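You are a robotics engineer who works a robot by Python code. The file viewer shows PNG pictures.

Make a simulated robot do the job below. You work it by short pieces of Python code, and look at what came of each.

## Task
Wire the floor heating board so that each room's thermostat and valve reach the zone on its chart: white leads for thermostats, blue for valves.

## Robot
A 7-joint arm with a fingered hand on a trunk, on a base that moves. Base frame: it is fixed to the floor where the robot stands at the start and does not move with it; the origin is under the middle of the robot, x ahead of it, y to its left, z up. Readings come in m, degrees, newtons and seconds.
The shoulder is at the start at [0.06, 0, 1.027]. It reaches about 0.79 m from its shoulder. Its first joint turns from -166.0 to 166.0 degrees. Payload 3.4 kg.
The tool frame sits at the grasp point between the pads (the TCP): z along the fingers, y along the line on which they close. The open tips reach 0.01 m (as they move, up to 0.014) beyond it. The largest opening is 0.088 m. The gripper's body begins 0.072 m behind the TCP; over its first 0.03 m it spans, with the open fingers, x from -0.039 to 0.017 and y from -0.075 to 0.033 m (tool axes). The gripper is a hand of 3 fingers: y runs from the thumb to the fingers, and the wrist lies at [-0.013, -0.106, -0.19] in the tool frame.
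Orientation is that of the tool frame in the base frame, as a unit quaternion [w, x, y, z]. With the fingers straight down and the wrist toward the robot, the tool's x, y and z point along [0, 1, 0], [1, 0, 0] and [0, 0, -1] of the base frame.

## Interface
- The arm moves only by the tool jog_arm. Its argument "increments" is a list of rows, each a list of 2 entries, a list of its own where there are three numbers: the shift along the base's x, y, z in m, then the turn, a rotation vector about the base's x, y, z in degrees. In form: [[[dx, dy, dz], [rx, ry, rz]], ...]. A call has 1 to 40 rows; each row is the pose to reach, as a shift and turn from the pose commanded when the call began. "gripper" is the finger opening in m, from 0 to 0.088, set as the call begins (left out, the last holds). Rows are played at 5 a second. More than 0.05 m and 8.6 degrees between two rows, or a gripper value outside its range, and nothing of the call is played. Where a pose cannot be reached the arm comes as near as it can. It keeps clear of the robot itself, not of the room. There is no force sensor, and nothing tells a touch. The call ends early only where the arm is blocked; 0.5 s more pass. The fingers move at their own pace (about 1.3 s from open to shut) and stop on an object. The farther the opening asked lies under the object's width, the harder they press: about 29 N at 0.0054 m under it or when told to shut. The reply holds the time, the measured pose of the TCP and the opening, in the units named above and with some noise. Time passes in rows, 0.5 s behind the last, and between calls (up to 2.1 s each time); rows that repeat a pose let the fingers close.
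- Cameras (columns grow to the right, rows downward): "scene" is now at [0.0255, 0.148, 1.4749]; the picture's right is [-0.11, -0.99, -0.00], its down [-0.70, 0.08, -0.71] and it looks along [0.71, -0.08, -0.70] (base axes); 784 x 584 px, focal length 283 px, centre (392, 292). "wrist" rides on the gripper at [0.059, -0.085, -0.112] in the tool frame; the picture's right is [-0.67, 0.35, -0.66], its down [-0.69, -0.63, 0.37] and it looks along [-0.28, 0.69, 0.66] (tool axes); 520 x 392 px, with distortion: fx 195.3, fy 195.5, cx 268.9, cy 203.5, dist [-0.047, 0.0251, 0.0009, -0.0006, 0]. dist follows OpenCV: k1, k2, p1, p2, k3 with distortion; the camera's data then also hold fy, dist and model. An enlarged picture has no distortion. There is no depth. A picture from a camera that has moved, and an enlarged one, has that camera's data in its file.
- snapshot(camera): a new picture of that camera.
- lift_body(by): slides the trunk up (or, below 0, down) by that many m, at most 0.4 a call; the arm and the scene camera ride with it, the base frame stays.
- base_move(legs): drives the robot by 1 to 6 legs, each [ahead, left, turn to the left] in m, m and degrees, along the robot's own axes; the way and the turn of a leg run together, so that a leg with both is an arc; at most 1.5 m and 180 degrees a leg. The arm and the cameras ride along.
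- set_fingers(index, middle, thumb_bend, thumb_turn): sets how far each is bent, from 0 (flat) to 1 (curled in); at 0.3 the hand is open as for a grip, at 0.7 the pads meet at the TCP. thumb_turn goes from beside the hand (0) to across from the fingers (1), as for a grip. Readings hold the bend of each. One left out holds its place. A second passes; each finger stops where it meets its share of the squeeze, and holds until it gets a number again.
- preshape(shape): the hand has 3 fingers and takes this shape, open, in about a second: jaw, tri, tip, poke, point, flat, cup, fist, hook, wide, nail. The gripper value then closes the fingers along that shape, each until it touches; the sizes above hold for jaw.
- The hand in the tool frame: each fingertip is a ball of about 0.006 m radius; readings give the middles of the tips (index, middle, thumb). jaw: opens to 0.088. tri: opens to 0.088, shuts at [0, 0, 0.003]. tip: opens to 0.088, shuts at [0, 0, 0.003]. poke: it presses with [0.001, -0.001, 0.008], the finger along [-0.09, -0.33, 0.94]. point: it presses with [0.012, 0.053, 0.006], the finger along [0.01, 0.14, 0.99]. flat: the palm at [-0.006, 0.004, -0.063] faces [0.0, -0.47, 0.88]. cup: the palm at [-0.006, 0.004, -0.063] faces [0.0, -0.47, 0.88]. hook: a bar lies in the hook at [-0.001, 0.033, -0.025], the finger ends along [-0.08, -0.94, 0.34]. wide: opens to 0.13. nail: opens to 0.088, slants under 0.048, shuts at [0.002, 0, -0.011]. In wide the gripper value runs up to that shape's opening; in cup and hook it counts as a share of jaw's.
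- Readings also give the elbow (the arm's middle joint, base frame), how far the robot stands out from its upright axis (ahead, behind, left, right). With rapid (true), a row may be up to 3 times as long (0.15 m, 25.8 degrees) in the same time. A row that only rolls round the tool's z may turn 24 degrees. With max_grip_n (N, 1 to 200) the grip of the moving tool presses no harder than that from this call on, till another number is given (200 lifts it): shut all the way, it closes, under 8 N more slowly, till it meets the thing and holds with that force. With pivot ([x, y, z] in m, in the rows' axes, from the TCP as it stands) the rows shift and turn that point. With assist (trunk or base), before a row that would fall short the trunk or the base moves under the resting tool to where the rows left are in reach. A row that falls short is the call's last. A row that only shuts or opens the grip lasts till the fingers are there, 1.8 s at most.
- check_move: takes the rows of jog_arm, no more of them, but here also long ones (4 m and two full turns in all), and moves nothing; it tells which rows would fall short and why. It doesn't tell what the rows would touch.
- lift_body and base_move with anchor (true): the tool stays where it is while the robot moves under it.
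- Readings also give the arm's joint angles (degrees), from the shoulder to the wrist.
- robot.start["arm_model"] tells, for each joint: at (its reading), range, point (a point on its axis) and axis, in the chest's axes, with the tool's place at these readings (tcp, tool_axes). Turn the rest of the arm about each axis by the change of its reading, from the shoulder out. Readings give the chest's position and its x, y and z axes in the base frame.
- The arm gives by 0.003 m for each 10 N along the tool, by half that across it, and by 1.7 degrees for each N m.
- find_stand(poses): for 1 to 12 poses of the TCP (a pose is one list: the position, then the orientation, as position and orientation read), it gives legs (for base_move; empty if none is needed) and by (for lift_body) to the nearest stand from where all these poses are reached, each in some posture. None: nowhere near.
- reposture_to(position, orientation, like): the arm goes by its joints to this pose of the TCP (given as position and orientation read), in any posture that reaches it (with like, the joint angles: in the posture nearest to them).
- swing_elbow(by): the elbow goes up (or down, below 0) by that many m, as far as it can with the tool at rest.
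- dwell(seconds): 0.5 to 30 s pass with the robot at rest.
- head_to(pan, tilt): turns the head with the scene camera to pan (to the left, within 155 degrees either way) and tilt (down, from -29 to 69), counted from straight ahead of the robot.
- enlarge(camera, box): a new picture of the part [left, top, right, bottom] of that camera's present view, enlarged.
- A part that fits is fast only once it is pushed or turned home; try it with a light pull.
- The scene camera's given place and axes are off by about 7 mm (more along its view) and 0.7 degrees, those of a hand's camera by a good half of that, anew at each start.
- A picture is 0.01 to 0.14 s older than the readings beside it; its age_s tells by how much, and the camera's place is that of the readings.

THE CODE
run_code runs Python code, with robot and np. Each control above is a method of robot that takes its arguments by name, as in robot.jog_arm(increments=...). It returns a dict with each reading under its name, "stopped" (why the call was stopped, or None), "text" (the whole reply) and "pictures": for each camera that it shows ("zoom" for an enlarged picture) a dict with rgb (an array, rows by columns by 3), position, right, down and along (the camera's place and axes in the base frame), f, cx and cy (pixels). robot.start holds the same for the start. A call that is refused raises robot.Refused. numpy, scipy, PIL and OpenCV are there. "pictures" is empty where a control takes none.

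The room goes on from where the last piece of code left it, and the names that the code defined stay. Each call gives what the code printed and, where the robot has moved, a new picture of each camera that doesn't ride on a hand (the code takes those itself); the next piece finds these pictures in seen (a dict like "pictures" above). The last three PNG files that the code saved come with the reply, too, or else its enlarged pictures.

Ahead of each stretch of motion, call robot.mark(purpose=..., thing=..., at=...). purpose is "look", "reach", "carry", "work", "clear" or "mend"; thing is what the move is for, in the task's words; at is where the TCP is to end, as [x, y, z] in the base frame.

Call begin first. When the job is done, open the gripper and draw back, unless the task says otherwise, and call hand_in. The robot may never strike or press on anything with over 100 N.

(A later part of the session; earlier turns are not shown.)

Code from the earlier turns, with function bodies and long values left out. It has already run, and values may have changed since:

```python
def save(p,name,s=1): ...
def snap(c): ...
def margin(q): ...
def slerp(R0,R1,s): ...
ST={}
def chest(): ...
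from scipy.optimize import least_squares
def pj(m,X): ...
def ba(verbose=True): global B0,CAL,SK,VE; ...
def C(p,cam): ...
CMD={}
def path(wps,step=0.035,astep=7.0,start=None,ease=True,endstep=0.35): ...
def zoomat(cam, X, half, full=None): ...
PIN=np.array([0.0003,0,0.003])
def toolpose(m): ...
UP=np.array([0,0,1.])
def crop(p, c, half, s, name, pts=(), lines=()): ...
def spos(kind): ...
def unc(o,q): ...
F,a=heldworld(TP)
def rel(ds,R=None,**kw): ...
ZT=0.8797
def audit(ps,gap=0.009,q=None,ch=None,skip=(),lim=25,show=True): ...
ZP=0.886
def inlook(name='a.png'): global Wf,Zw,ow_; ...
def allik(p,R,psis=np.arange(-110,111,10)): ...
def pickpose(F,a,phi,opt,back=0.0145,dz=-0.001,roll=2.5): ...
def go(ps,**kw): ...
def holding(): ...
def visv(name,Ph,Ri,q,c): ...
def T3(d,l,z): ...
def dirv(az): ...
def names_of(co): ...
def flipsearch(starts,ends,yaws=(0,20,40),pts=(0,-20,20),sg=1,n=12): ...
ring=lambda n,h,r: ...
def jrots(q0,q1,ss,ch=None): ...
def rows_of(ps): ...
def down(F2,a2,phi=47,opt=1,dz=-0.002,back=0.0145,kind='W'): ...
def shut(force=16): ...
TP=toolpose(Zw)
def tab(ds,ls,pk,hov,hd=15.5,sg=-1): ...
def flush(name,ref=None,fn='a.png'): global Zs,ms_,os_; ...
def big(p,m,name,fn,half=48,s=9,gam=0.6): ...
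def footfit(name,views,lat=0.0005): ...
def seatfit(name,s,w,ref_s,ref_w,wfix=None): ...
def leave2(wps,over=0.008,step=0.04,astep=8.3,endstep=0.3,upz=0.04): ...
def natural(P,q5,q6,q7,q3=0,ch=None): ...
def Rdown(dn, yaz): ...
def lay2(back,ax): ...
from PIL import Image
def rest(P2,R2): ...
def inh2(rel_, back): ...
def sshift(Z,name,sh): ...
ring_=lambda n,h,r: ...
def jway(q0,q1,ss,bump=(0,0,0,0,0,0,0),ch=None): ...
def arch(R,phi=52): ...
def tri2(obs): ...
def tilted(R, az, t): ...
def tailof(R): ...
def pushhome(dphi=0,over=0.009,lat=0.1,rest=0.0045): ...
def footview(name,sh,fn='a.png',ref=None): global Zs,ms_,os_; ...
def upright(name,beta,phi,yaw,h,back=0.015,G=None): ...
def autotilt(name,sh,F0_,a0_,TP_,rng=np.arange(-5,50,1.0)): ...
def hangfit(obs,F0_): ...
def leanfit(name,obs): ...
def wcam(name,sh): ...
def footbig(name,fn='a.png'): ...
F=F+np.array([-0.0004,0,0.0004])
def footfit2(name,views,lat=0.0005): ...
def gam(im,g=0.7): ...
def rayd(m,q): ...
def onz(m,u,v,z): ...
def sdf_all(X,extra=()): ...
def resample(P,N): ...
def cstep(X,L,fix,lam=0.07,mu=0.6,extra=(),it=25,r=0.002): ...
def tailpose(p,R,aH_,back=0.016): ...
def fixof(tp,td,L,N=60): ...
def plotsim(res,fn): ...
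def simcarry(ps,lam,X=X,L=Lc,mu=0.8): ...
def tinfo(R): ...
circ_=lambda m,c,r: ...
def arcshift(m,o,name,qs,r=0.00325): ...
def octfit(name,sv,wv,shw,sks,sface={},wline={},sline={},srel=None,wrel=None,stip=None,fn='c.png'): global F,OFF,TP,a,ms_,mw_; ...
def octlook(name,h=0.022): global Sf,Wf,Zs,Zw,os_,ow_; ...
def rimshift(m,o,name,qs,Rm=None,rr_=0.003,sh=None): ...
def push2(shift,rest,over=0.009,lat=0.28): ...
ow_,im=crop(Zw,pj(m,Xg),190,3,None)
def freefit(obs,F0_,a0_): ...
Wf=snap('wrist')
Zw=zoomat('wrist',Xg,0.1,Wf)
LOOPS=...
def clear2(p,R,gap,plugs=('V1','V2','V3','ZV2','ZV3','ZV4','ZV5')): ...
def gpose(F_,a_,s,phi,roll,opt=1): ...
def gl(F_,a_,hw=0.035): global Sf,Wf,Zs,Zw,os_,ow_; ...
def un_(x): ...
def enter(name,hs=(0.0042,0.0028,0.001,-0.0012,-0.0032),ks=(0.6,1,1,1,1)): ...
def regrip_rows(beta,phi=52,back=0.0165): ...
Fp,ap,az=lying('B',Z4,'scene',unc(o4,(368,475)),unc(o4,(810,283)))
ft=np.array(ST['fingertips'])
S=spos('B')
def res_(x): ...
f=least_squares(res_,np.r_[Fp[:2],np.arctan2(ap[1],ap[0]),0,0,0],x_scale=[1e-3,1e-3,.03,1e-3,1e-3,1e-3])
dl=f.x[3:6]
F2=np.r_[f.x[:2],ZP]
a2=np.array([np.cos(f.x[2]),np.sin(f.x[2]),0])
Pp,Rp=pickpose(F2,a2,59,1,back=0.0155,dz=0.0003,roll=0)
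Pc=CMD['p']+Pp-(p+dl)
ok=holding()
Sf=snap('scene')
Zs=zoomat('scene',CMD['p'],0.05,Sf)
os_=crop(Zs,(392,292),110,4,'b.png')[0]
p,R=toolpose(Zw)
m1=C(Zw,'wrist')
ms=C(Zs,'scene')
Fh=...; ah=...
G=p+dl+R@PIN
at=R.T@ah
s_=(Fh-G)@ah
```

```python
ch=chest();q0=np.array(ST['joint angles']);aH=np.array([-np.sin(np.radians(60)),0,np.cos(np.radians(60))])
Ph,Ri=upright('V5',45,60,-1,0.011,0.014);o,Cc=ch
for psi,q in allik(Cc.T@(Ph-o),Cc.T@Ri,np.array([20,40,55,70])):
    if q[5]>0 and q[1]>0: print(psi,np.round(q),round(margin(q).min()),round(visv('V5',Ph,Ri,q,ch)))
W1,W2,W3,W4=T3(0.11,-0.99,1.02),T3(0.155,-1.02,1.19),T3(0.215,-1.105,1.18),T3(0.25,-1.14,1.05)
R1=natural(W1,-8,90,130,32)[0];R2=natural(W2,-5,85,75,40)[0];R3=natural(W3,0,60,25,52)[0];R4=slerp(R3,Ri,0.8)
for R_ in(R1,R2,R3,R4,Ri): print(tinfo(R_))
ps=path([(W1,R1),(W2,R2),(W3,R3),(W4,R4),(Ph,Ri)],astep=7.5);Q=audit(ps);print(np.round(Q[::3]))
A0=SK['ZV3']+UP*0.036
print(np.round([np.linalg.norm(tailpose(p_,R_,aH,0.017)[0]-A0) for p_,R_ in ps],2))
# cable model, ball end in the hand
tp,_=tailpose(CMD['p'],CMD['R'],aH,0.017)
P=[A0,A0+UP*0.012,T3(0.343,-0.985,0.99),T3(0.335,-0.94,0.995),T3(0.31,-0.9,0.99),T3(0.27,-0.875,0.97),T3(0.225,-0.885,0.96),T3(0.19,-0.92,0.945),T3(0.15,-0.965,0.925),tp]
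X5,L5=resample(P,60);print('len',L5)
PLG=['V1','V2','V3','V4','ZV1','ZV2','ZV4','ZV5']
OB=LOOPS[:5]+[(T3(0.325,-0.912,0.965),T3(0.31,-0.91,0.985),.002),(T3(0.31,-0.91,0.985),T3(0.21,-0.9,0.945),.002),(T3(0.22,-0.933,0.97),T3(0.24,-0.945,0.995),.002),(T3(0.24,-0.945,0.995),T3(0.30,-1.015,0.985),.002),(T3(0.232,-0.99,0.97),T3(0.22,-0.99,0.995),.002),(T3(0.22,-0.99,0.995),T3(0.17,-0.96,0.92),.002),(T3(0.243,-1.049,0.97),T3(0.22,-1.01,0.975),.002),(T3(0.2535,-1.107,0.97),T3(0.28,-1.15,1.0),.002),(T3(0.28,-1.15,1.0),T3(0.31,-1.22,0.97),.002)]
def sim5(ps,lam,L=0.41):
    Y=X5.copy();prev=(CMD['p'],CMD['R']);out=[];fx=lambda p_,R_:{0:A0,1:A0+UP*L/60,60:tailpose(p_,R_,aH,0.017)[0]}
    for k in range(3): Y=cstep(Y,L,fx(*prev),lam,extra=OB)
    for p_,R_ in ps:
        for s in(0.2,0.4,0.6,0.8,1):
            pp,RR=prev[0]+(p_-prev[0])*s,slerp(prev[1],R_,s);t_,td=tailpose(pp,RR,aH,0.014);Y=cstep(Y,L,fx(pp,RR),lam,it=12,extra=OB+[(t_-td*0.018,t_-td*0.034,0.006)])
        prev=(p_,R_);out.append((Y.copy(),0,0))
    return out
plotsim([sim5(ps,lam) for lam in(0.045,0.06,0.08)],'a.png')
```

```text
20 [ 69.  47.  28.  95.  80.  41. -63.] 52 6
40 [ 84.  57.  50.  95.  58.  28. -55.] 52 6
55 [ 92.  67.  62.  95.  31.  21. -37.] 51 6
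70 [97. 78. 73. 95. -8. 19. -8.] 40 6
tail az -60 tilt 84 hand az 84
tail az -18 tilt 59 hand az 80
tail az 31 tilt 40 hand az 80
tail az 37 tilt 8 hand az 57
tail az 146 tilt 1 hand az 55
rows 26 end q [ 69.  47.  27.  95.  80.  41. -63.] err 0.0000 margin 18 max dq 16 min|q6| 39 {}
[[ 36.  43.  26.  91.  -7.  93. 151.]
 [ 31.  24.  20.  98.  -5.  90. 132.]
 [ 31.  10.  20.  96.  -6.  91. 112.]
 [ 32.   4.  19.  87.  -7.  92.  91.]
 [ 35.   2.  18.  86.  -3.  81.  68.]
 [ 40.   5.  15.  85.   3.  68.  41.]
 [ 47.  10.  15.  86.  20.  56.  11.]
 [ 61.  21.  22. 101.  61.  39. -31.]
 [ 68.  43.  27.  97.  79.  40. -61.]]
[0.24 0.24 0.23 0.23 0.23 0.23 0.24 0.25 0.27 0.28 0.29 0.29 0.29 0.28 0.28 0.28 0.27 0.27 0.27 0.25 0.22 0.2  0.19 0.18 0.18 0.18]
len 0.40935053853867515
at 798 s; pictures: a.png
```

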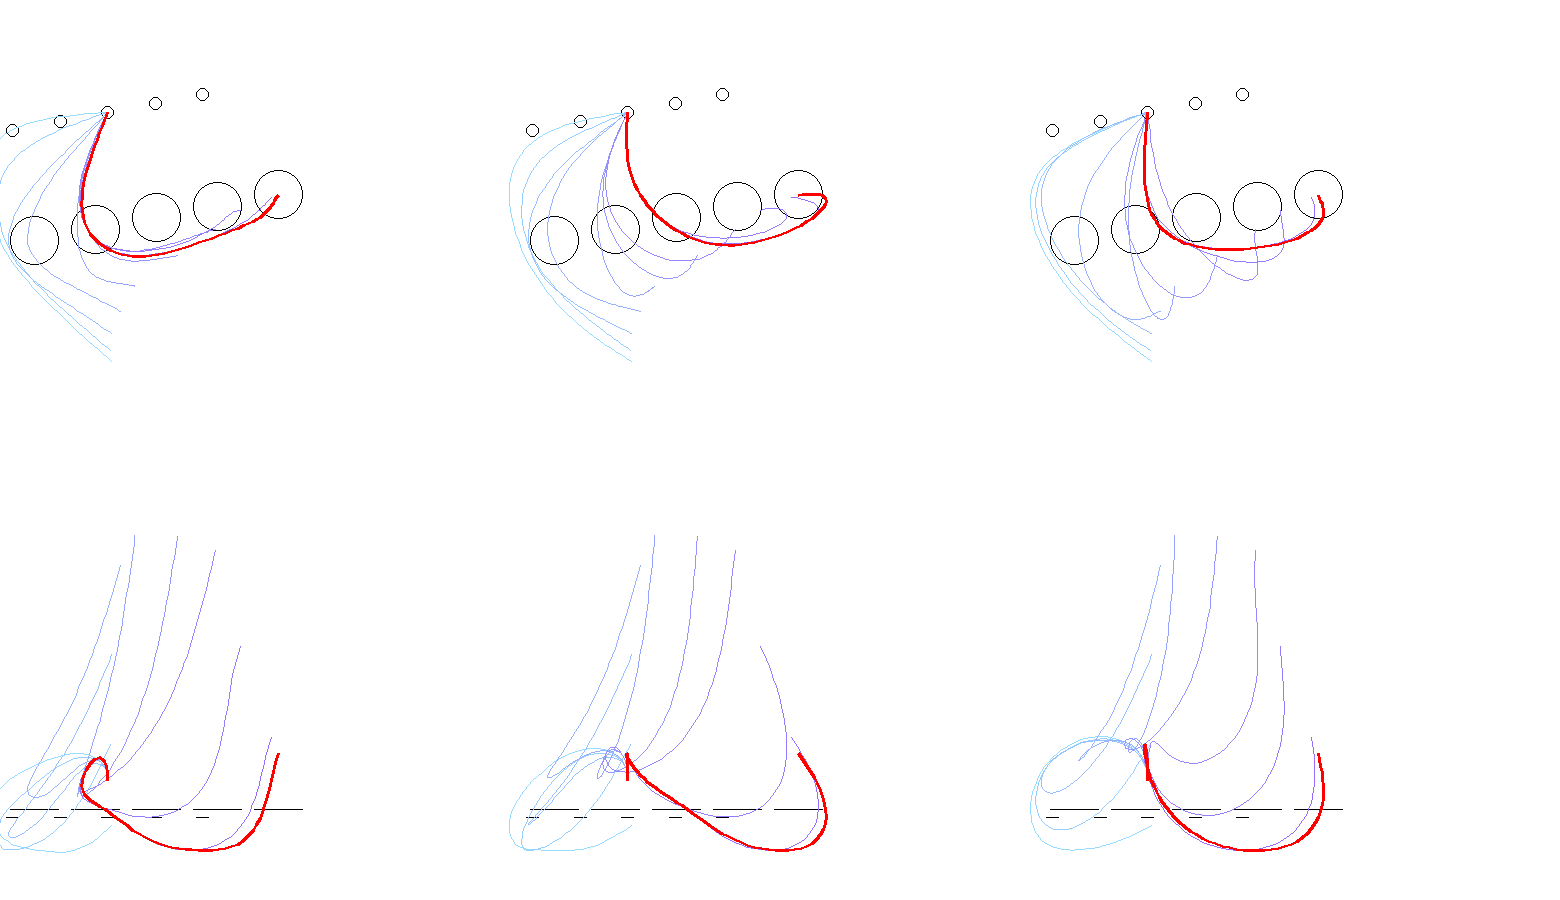

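```python
W2,W3=T3(0.15,-1.015,1.205),T3(0.2,-1.1,1.215)
R2=natural(W2,-5,85,78,40)[0];R3=natural(W3,0,62,32,50)[0];print(tinfo(R2),'|',tinfo(R3))
ps=path([(W1,R1),(W2,R2),(W3,R3)],astep=7.5,endstep=0.5);Q=audit(ps);print(np.round(Q[::3]))
print(np.round([np.linalg.norm(tailpose(p_,R_,aH,0.017)[0]-A0) for p_,R_ in ps],2))
go(ps);print(holding());Sf=snap('scene');save(zoomat('scene',T3(0.24,-1.03,1.05),0.25,Sf),'a.png');Image.fromarray(snap('wrist')['rgb']).resize((1040,784),Image.BICUBIC).save('b.png')
```

```text
tail az -20 tilt 56 hand az 73 | tail az 28 tilt 42 hand az 69
rows 18 end q [39.  3. 12. 84.  5. 62. 29.] err 0.0000 margin 18 max dq 10 min|q6| 62 {}
[[ 36.  43.  26.  91.  -7.  93. 151.]
 [ 31.  24.  20.  98.  -5.  90. 132.]
 [ 30.  10.  20.  96.  -7.  91. 114.]
 [ 31.   2.  19.  88.  -8.  92.  93.]
 [ 33.  -2.  18.  87.  -6.  81.  72.]
 [ 37.   0.  14.  86.  -1.  68.  45.]]
[0.24 0.24 0.23 0.23 0.23 0.24 0.25 0.26 0.27 0.29 0.3  0.31 0.3  0.3  0.3  0.3  0.3  0.31]
t 801.9 rows 18 stop None pos [ 0.7093 -0.4722  1.2171] err mm [ 0.5 -1.   2.1] deg 0.2 gap 0.0037 q [60.0, 4.8, 34.6, 82.5, 1.3, 62.9, 31.3]
tips apart 0.0203 [0.0007 0.0077 0.0036] [ 0.0001 -0.0126  0.0035]
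True
at 802 s; pictures: scene, a.png, b.png
```

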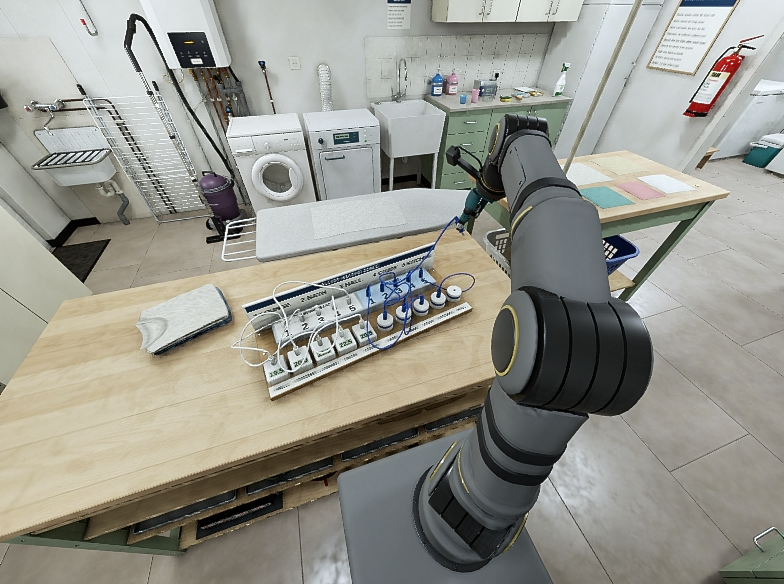

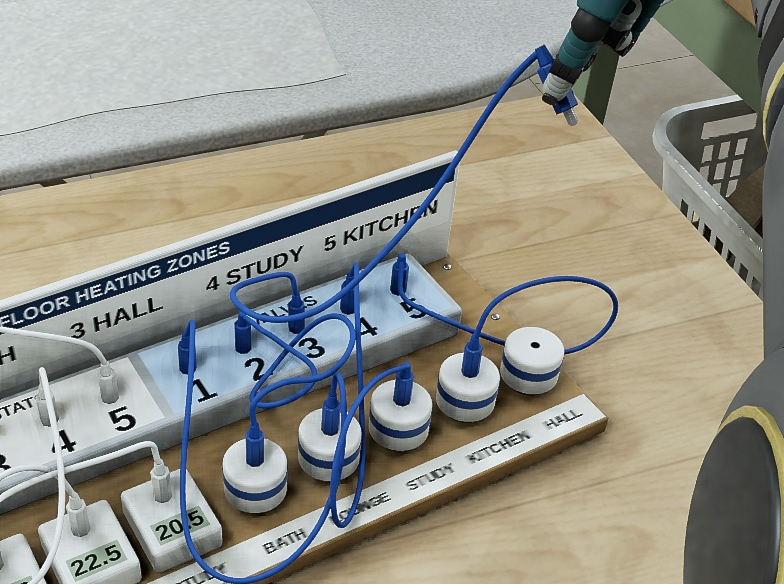

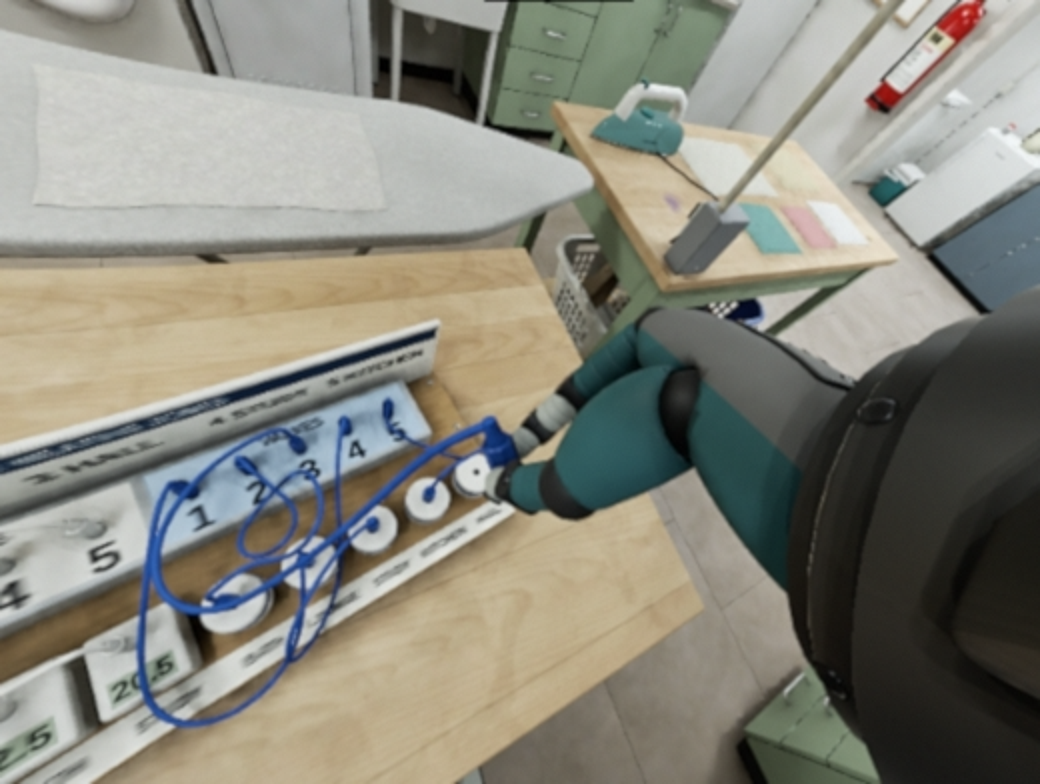

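```python
Ph,Ri=upright('V5',43,60,-1,0.010,0.0145);R4=slerp(CMD['R'],Ri,0.8)
ps=path([(T3(0.243,-1.15,1.08),R4),(Ph+UP*0.02,Ri),(Ph,Ri)],astep=6.5);Q=audit(ps);print(np.round(Q[::2]));assert np.abs(Q[:,5]).min()>14
go(ps);print(holding());octlook('V5',0.028);save(zoomat('scene',SK['V5']+UP*0.03,0.22,Sf),'c.png')
```

```text
rows 10 end q [ 79.  52.  42.  97.  72.  32. -63.] err 0.0000 margin 44 max dq 15 min|q6| 32 {}
[[ 62.   4.  34.  87.   8.  58.  26.]
 [ 67.   7.  32.  96.  28.  45.   7.]
 [ 74.  17.  36. 102.  53.  36. -21.]
 [ 78.  34.  40. 101.  67.  33. -45.]
 [ 79.  49.  42.  97.  72.  32. -60.]]
t 804.6 rows 10 stop None pos [ 0.7894 -0.5204  0.9735] err mm [ 2.2 -1.   1.1] deg 0.3 gap 0.0045 q [81.7, 54.1, 45.7, 96.0, 66.7, 29.0, -59.4]
tips apart 0.0190 [0.001  0.0077 0.0045] [-0.0013 -0.0113  0.0023]
True
at 805 s; pictures: scene, a.png, b.png, c.png
```

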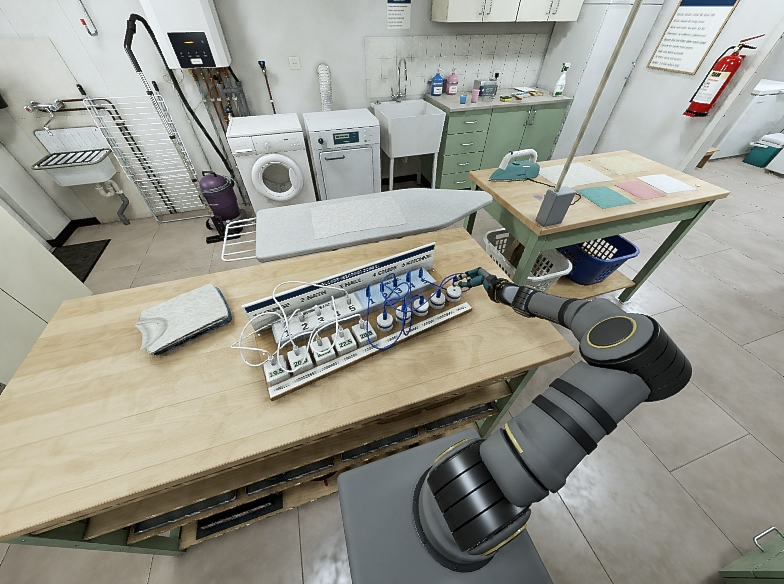

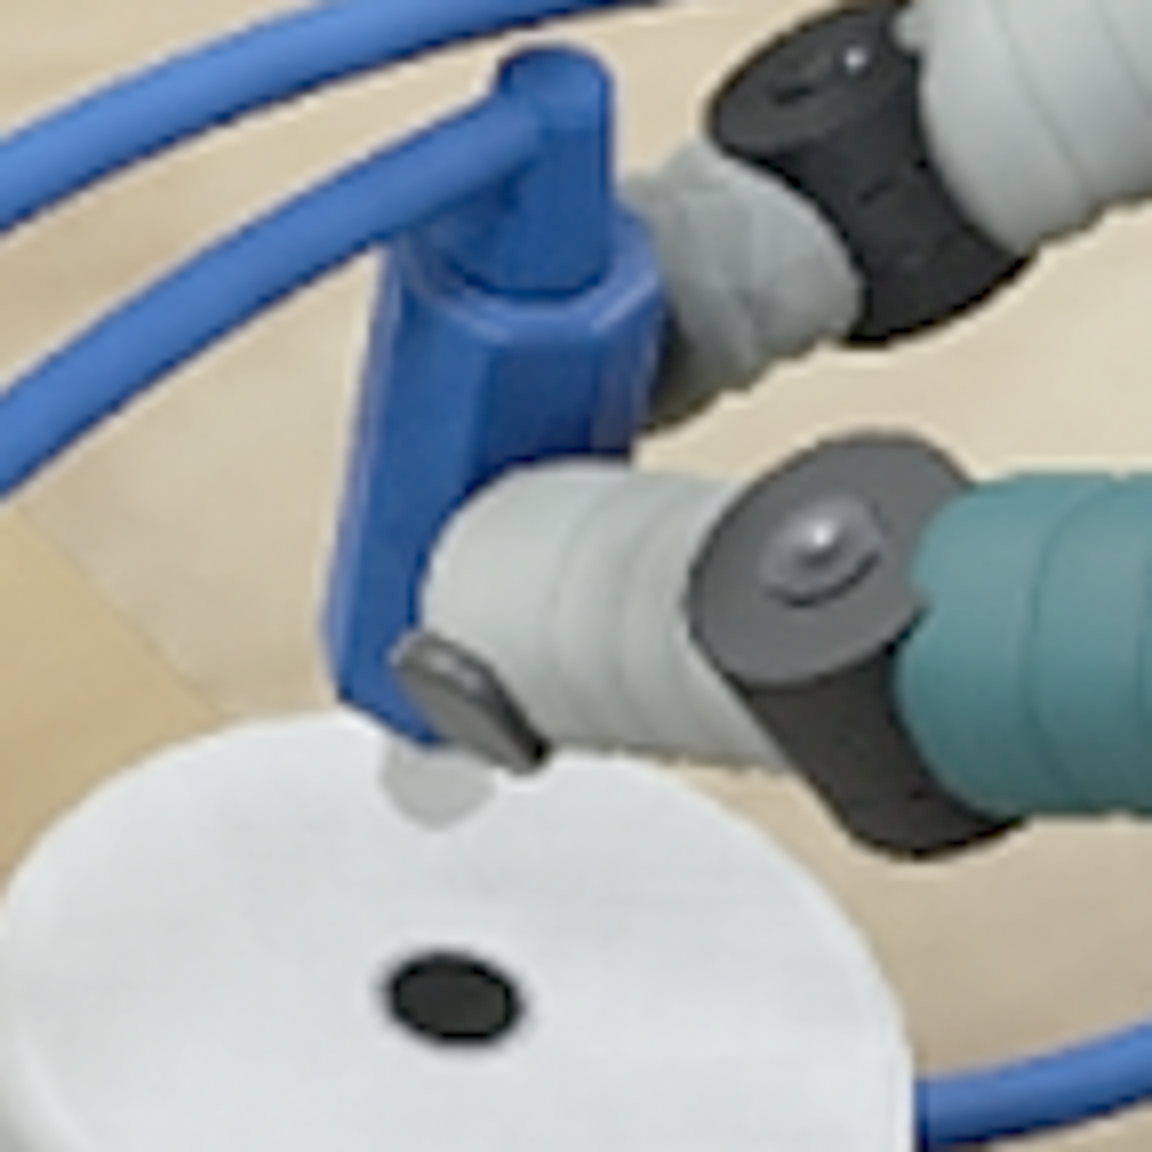

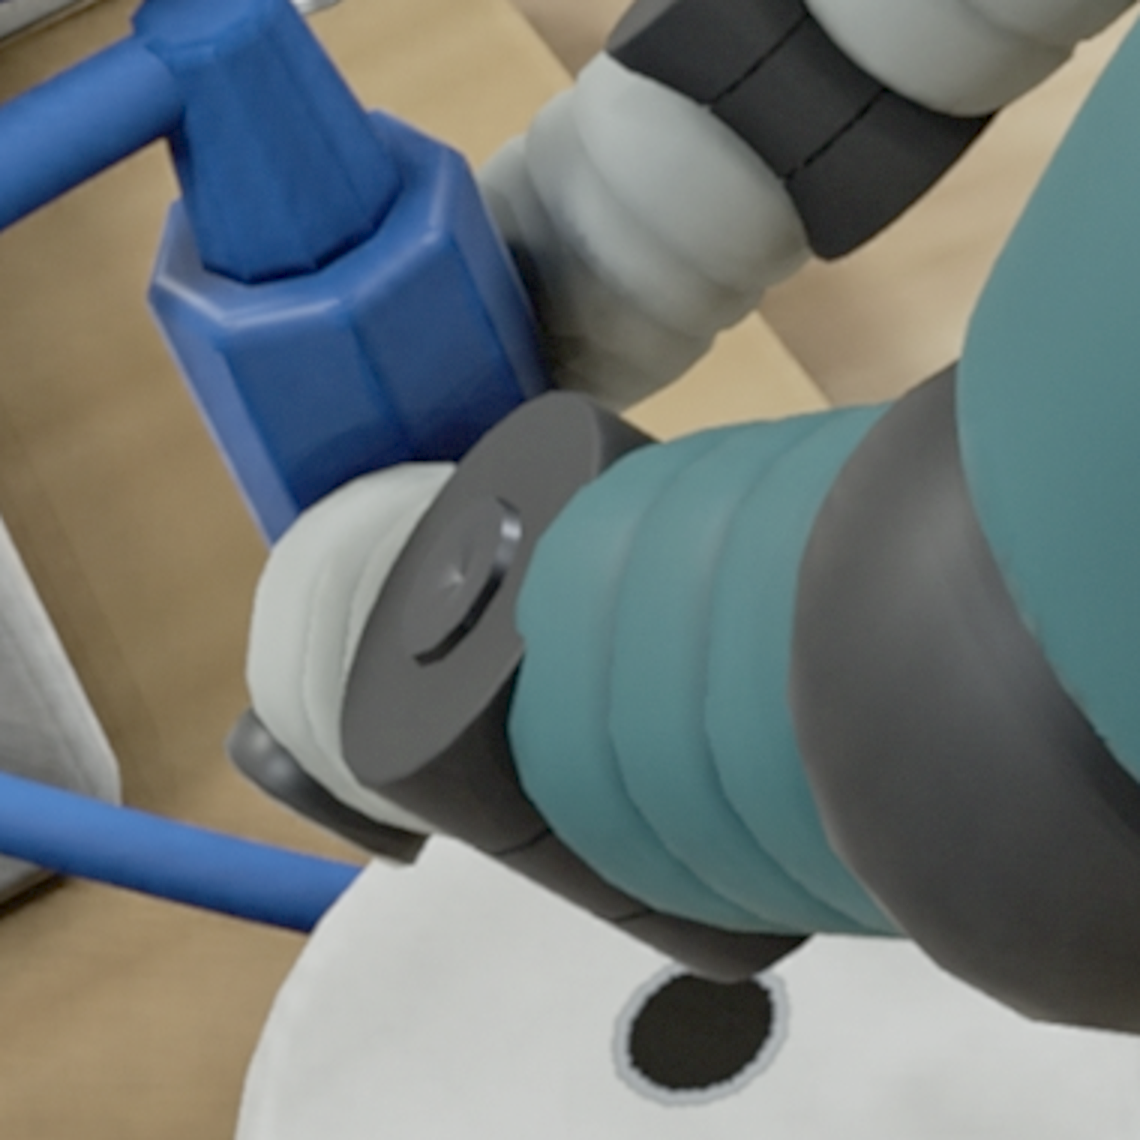

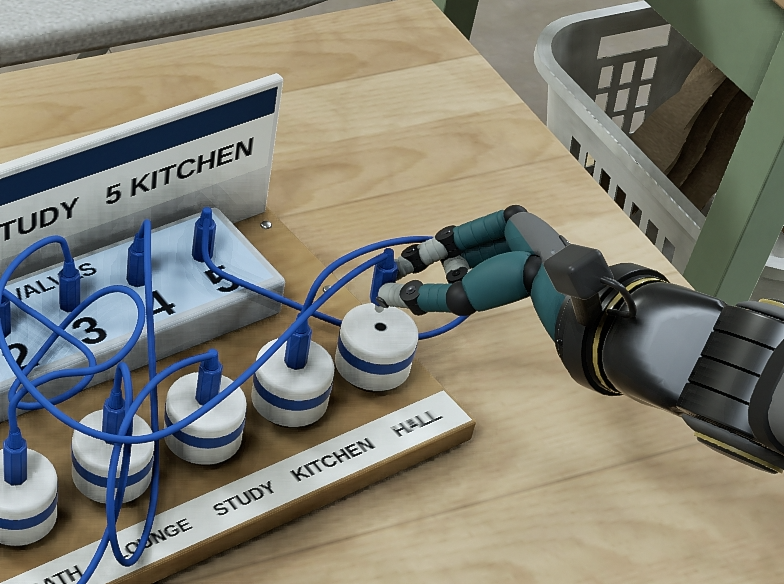

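```python
shw=arcshift(C(Zw,'wrist'),ow_,'V5',[(629,1045),(648,1078),(695,1090),(745,1068),(773,1020),(765,990),(640,1008),(680,977)])
octfit('V5',{2:(488,345),3:(603,343),4:(668,285)},{0:(172,205),1:(147,295),2:(222,352),3:(352,318),4:(455,232),5:(465,152),6:(385,113)},shw,(453,998),sface={0:(322,635),1:(340,700),2:(425,745)},sline={0:(385,245)},wline={1:(272,547),2:(302,512),3:(418,462),4:(528,398),5:(555,388)},srel=(555,88),stip=(436,772))
G=TP[0]+TP[1]@PIN;print('axis - pinch in tool',TP[1].T@(F-((F-G)@a)*a-G))
```

```text
shift [-2.3441  0.356 ] [-0.03 -0.09 -0.09 -0.14 -0.08 -0.08 -0.07 -0.19]
scene socket shift mm [-1.369  -0.4042]
res [-0.8  0.2  1.5 -0.7  0.5 -0.9  0.1 -0.  -0.8 -0.6 -0.7  0.8 -0.1  1.6 -0.8  2.   0.5  0.8  0.4 -2.2 -0.1 -0.2 -0.8  1.  -0.3 -0.2  0.4 -0.2  0.6 -1.   0.3
  2.6 -3.1 -0.   0.6 -1.2  0.1 -1.3]
r 6.42 back -25.5 sd mm [0.17 0.08 0.18] deg [0.4 0.2]
pin end - socket mm [2.4392 2.3092 9.8822] axis [-0.0241 -0.0236 -0.9994] phi 62.1 yaw -1.8 pinch behind 0.0152
vertex az mod 45: 21.6, tool y az mod 45: 24.4
axis - pinch in tool [ 0.0024 -0.0008  0.0044]
at 805 s; pictures: c.png
```

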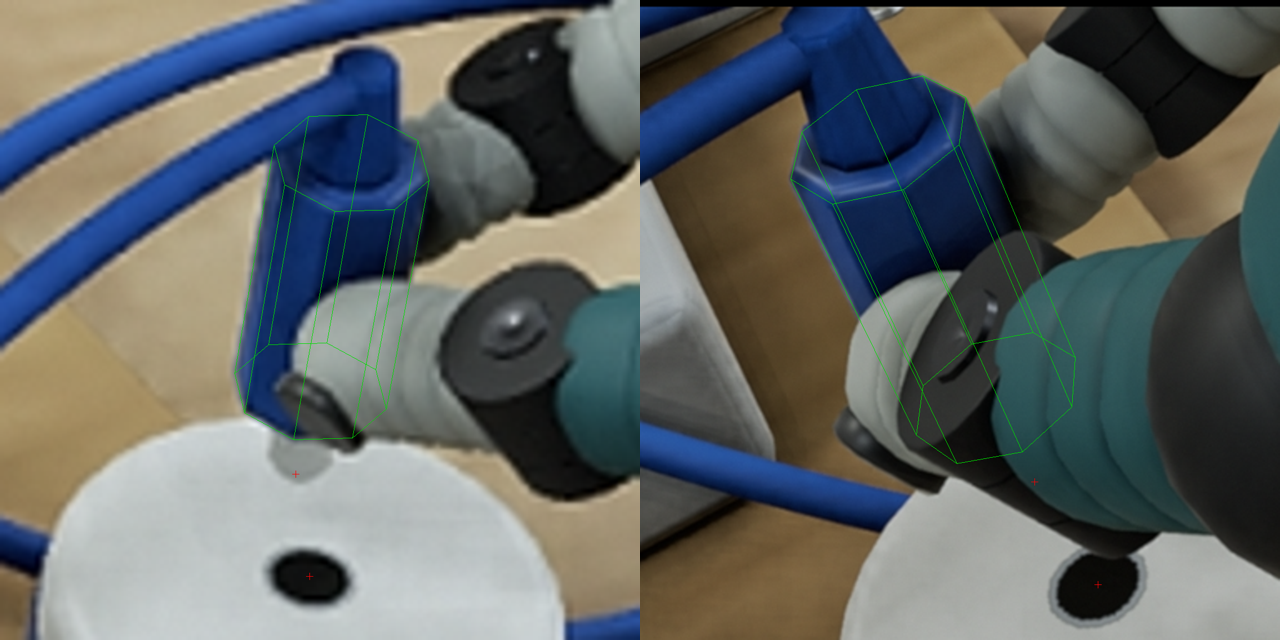

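```python
enter('V5',hs=(0.0075,0.0045,0.0025,0.002),ks=(0.5,0.9,1,1));octlook('V5',0.022)
```

```text
t 805.9 rows 4 stop None pos [ 0.7867 -0.5225  0.9649] err mm [ 2.5 -0.2  0.6] deg 0.4 gap 0.0032 q [83.5, 56.6, 46.7, 96.6, 67.8, 29.4, -63.1]
moved [-2.7 -2.1 -8.6] asked [-3.0627 -2.9217 -8.0953]
at 806 s; pictures: scene, a.png, b.png
```

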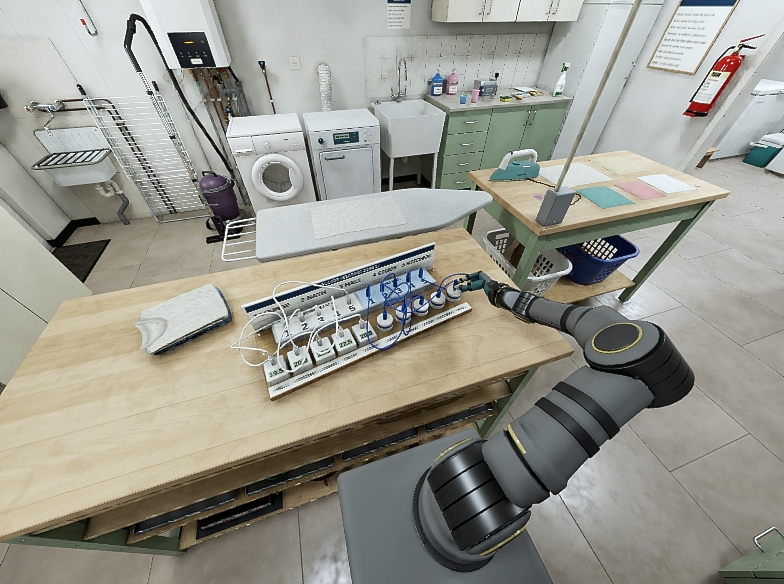

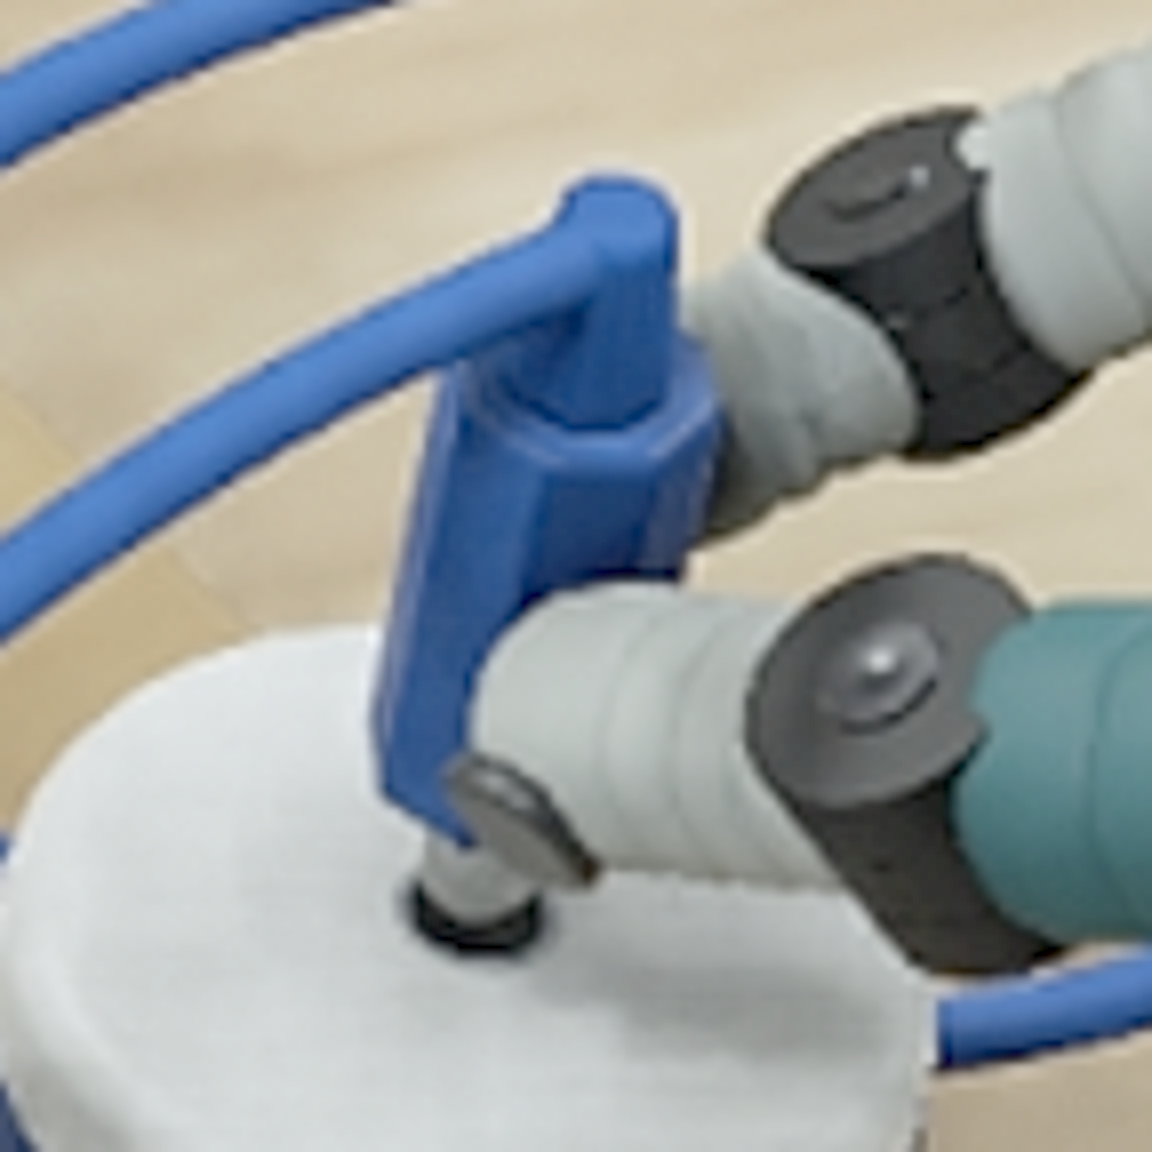

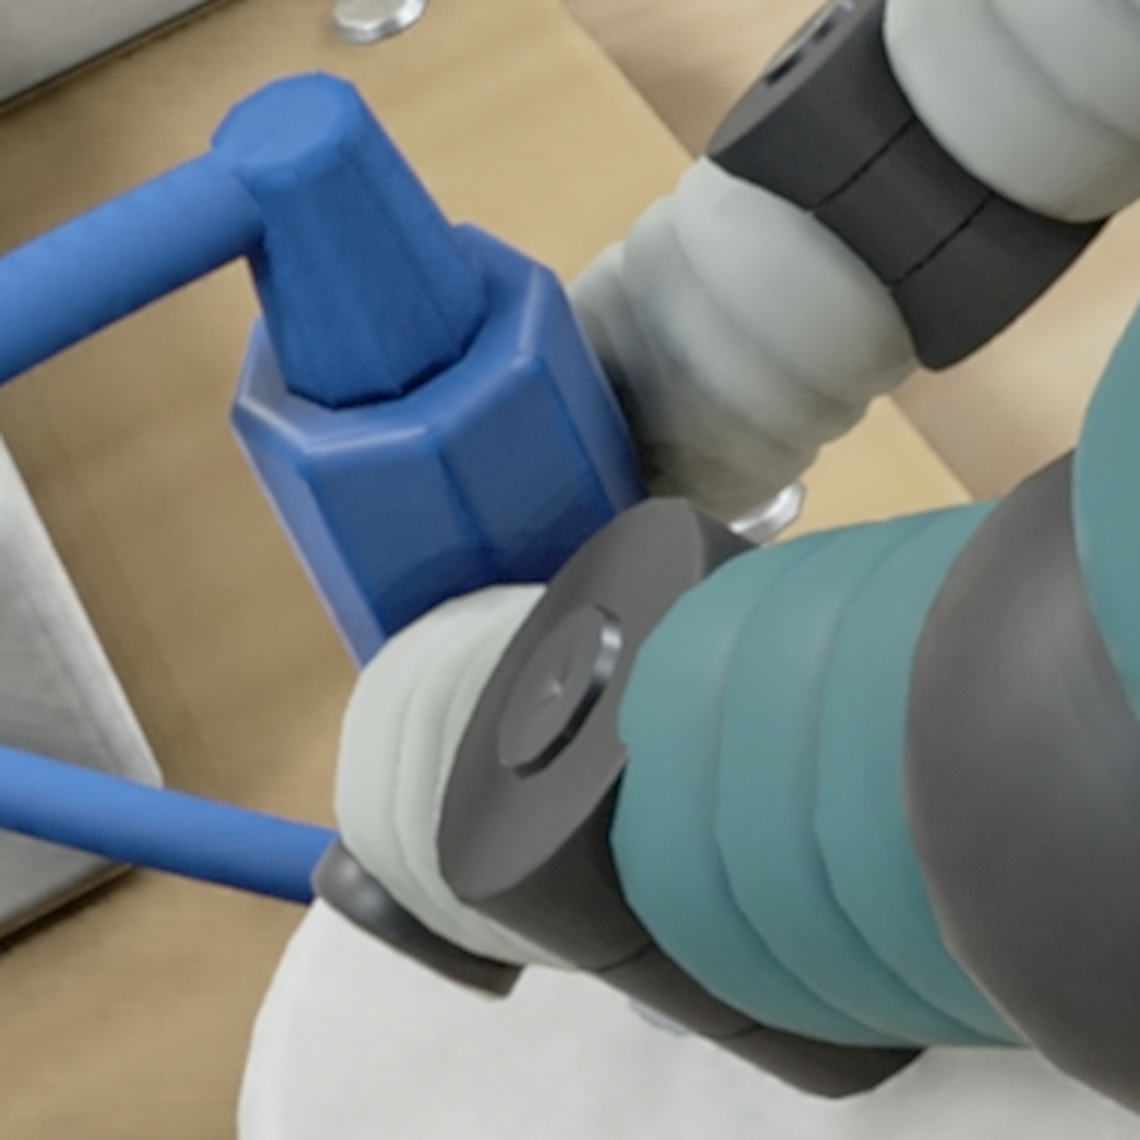

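```python
x1=rimshift(C(Zw,'wrist'),ow_,'V5',[(315,900),(290,940),(255,1015),(238,1105)],Rm=0.0188)
m=C(Zw,'wrist');dep=(SK['V5']-m['position'])@m['along']
def res_(x): 
    out=[(np.linalg.norm(onz(m,*(unc(ow_,q)-x*1e-3*m['f']/dep),SK['V5'][2])-SK['V5'])-0.0039)*1e3 for q in((630,1000),(650,1023),(685,1036))]
    return np.r_[out,(x[0]-x1[0])*0.5]
shw=least_squares(res_,[-2.,0.]).x;print(shw)
octfit('V5',{2:(540,475),3:(660,472),4:(725,415)},{0:(256,320),1:(231,415),2:(306,470),3:(438,437),4:(541,348),5:(552,268),6:(468,224)},shw,(474,907),sface={0:(370,722),1:(385,795),2:(470,843)},sline={0:(440,378)},wline={1:(359,668),2:(388,637),3:(502,583),4:(617,510),5:(648,495)},srel=(620,218),wrel=(288,125),stip=(478,868))
E=F+0.0095*a-SK['V5']
if np.hypot(*E[:2])<0.0012:
    robot.mark(purpose='work',thing='blue lead plug into the HALL valve socket',at=[float(v) for v in CMD['p']-UP*0.011])
    d=-E*[1,1,0]*0.7;pb=np.array(ST['position']);r=rel([d-UP*0.001,d-UP*(E[2]+0.0015),d-UP*(E[2]+0.0038),d-UP*(E[2]+0.0054)]);print((np.array(r['position'])-pb)*1000);holding();octlook('V5',0.018)
```

```text
shift [-0.8067  0.5725  0.0195] [-0.03 -0.    0.07 -0.04]
[-0.7406  0.3798]
scene socket shift mm [-1.4435 -0.5418]
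res [-1.2  0.1  2.  -1.8  0.1 -1.5 -0.2 -1.  -0.7  0.6 -0.5  1.  -0.4  2.  -1.3  1.5 -0.3  0.4 -0.1 -0.9 -0.4  0.9 -0.3  1.8  0.2 -0.6  1.5 -0.5  0.3 -1.2 -0.7
  3.  -2.  -0.   0.3 -1.3 -0.  -0.6  0.4 -2.6]
r 6.38 back -25.5 sd mm [0.16 0.08 0.16] deg [0.4 0.2]
pin end - socket mm [-1.3399  0.7293  1.7491] axis [ 0.0237 -0.0126 -0.9996] phi 61.7 yaw -0.2 pinch behind 0.0148
vertex az mod 45: 20.8, tool y az mod 45: 24.4
at 806 s; pictures: c.png
```

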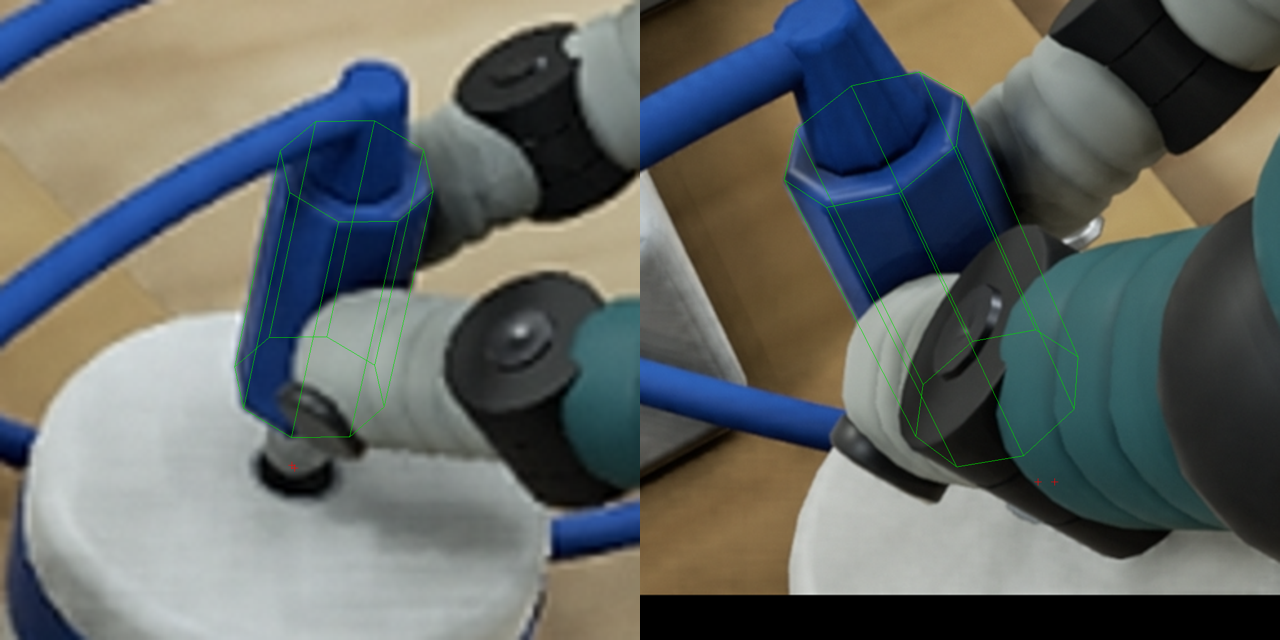

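```python
robot.mark(purpose='work',thing='blue lead plug into the HALL valve socket',at=[float(v) for v in CMD['p']-UP*0.011])
d=np.array([0.0007,-0.0005,0]);pb=np.array(ST['position']);r=rel([d-UP*0.001,d-UP*0.003,d-UP*0.0052,d-UP*0.007]);print((np.array(r['position'])-pb)*1000);holding();octlook('V5',0.018)
```

```text
t 807.2 rows 4 stop None pos [ 0.7864 -0.5238  0.9599] err mm [ 1.5 -1.   2.6] deg 0.4 gap 0.0035 q [83.2, 57.8, 46.3, 95.8, 67.7, 29.4, -63.7]
[-0.3 -1.3 -5. ]
tips apart 0.0190 [0.001  0.0077 0.0045] [ 0.0004 -0.0113  0.0044]
at 807 s; pictures: scene, a.png, b.png
```

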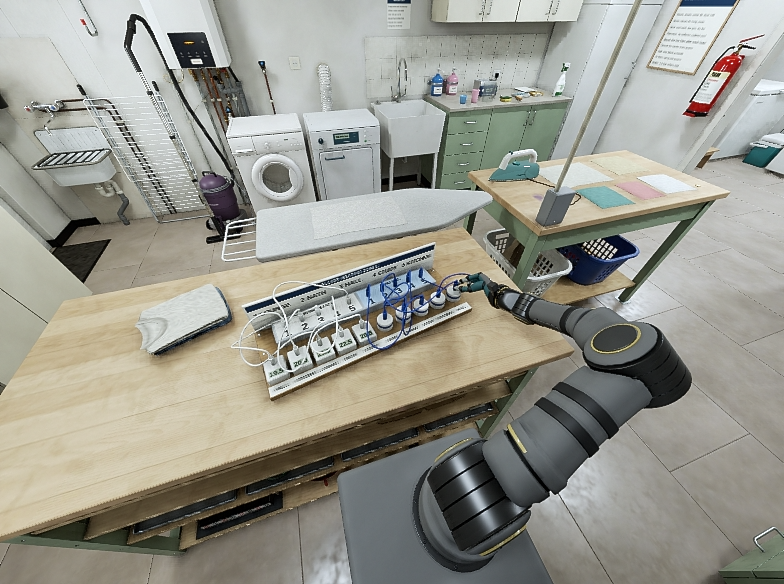

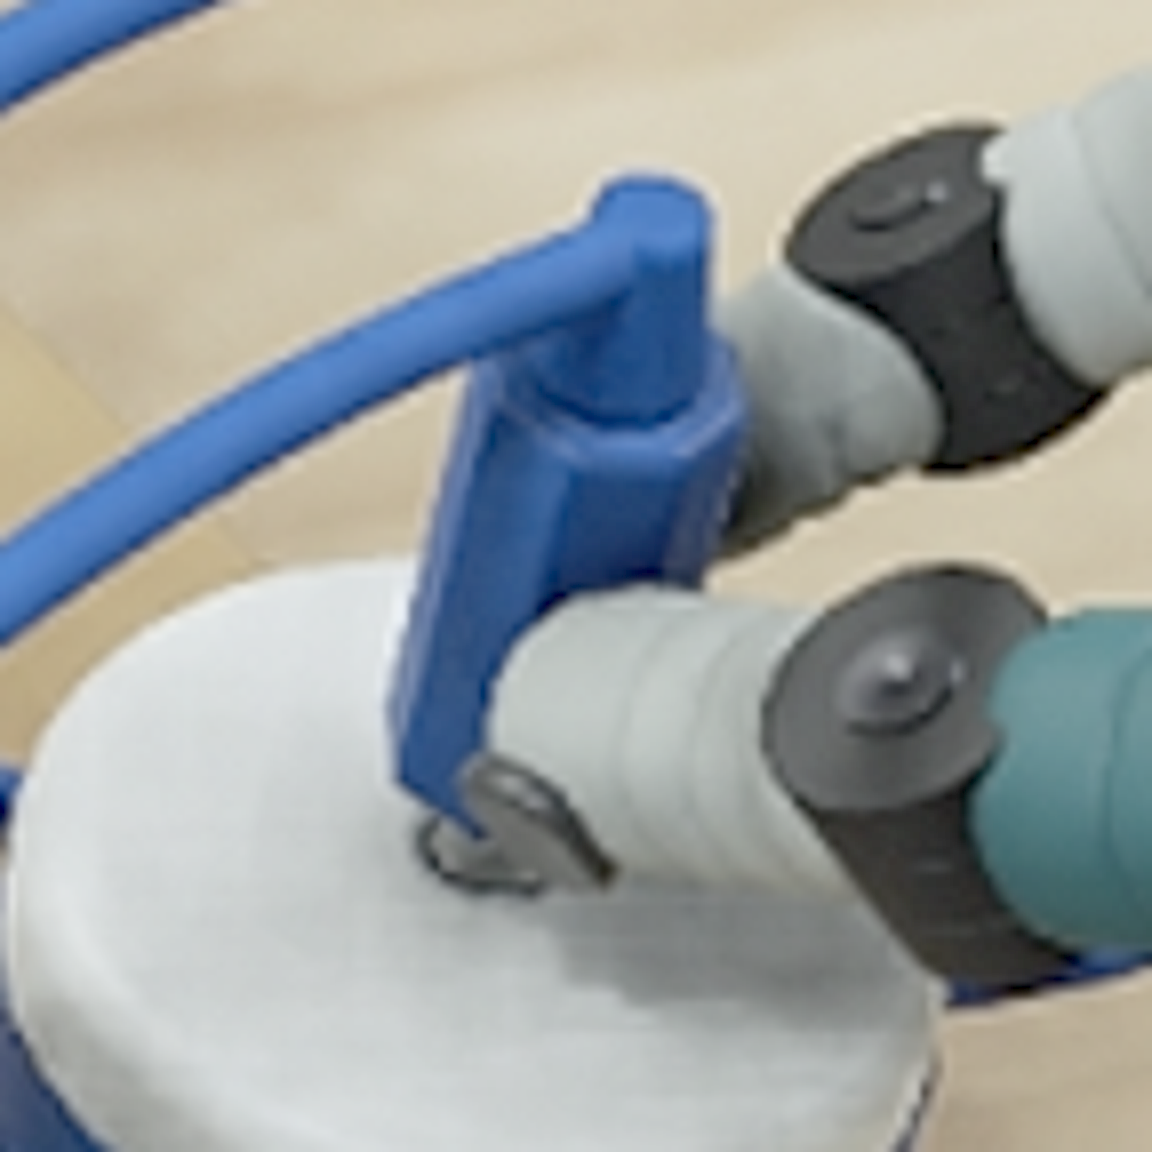

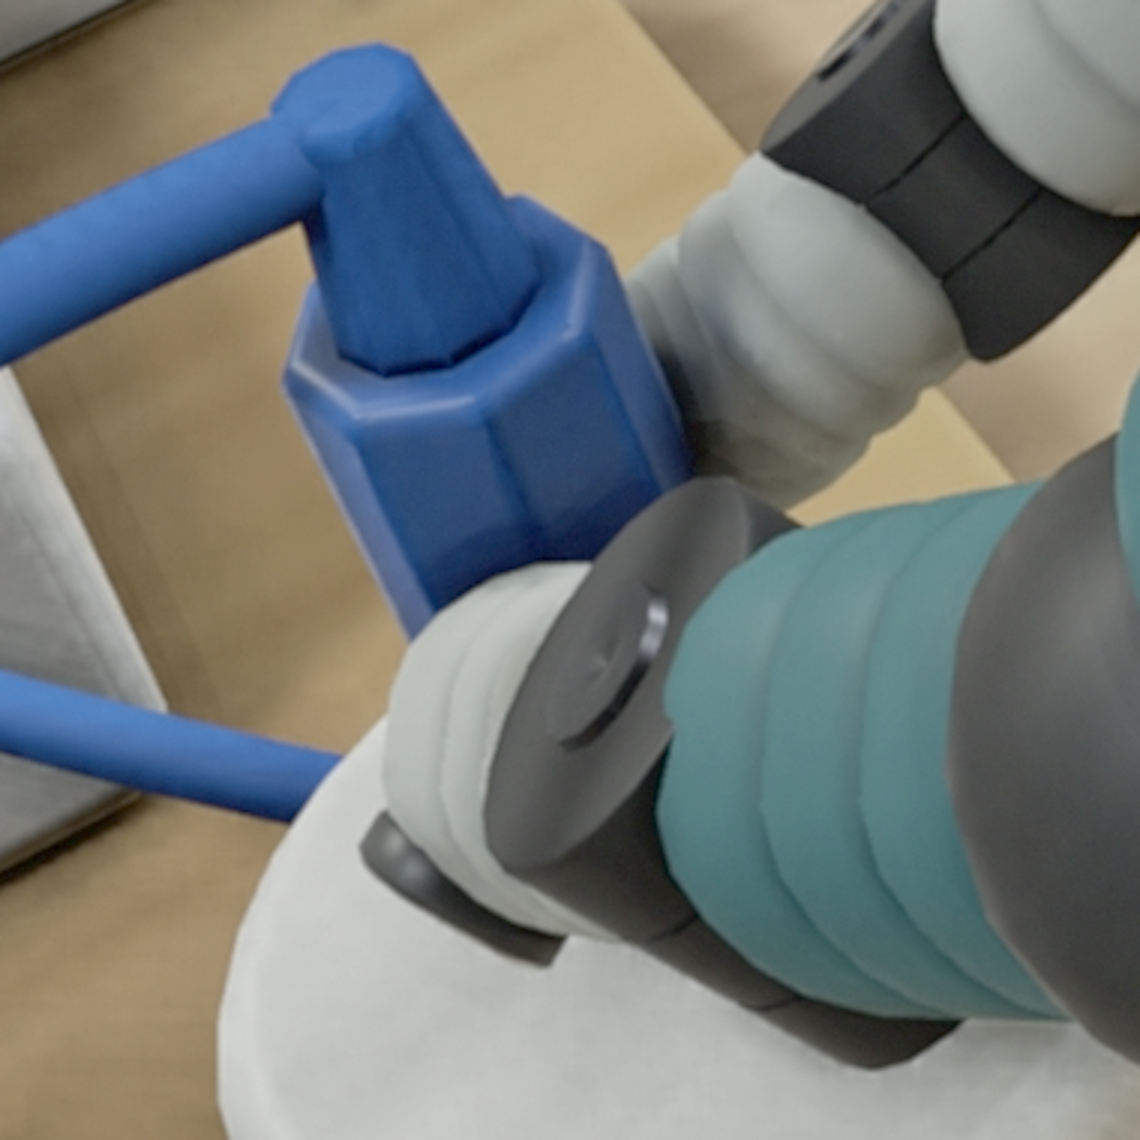

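```python
x1=rimshift(C(Zw,'wrist'),ow_,'V5',[(385,715),(345,757),(292,825),(262,880),(235,945),(218,1025),(220,1105)],Rm=0.0188);shw=x1[:2]
octfit('V5',{2:(572,472),3:(690,472),4:(752,412)},{0:(308,288),1:(282,382),2:(358,438),3:(489,407),4:(592,322),5:(603,243),6:(521,195)},shw,(484,845),sface={0:(386,712),1:(400,785),2:(482,838)},sline={0:(470,372)},wline={1:(410,640),2:(438,608),3:(550,558),4:(666,488),5:(697,475)},srel=(652,217),wrel=(348,97))
p,R=TP;zh=R[:,2]*[1,1,0];zh/=np.linalg.norm(zh);B2=np.c_[zh,np.cross(zh,UP),UP]
print('heading/right/up: face',(F-SK['V5'])@B2*1000,'axis at 15',(F-0.015*a-SK['V5'])@B2*1000,'pinch',(p+R@PIN-SK['V5'])@B2*1000,'lean',np.degrees(-a@B2)[:2])
print({k:v for k,v in clear2(p-UP*(F-SK['V5'])[2],R,0.009,plugs=('V4',)).items() if v[0]<20})
```

```text
shift [-0.4098 -0.4127  0.0195] [ 0.01 -0.01  0.02 -0.03  0.    0.02 -0.01]
scene socket shift mm [-1.634  -0.3374]
res [-1.6  0.1  1.5 -1.2 -0.4 -1.  -0.2  0.  -0.6 -0.2 -0.4  0.4 -0.   0.8 -1.4  1.  -0.1  0.3 -0.2 -0.7 -0.3  1.3 -0.4  1.7  0.2 -1.2  1.  -0.6  0.6 -1.1 -1.4
  2.8 -2.  -0.   0.6 -0.6 -0.5 -0.6]
r 6.34 back -25.5 sd mm [0.17 0.09 0.17] deg [0.4 0.3]
pin end - socket mm [-0.2388 -0.122  -2.5479] axis [ 0.0449  0.0109 -0.9989] phi 60.2 yaw 0.4 pinch behind 0.0130
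vertex az mod 45: 20.5, tool y az mod 45: 24.4
heading/right/up: face [-0.4549 -0.5357  6.942 ] axis at 15 [-0.8552 -1.1019 21.9259] pinch [-5.1821  1.2013 19.8587] lean [-1.5291 -2.1629]
{'V5': (7.0, 'tip')}
at 807 s; pictures: c.png
```

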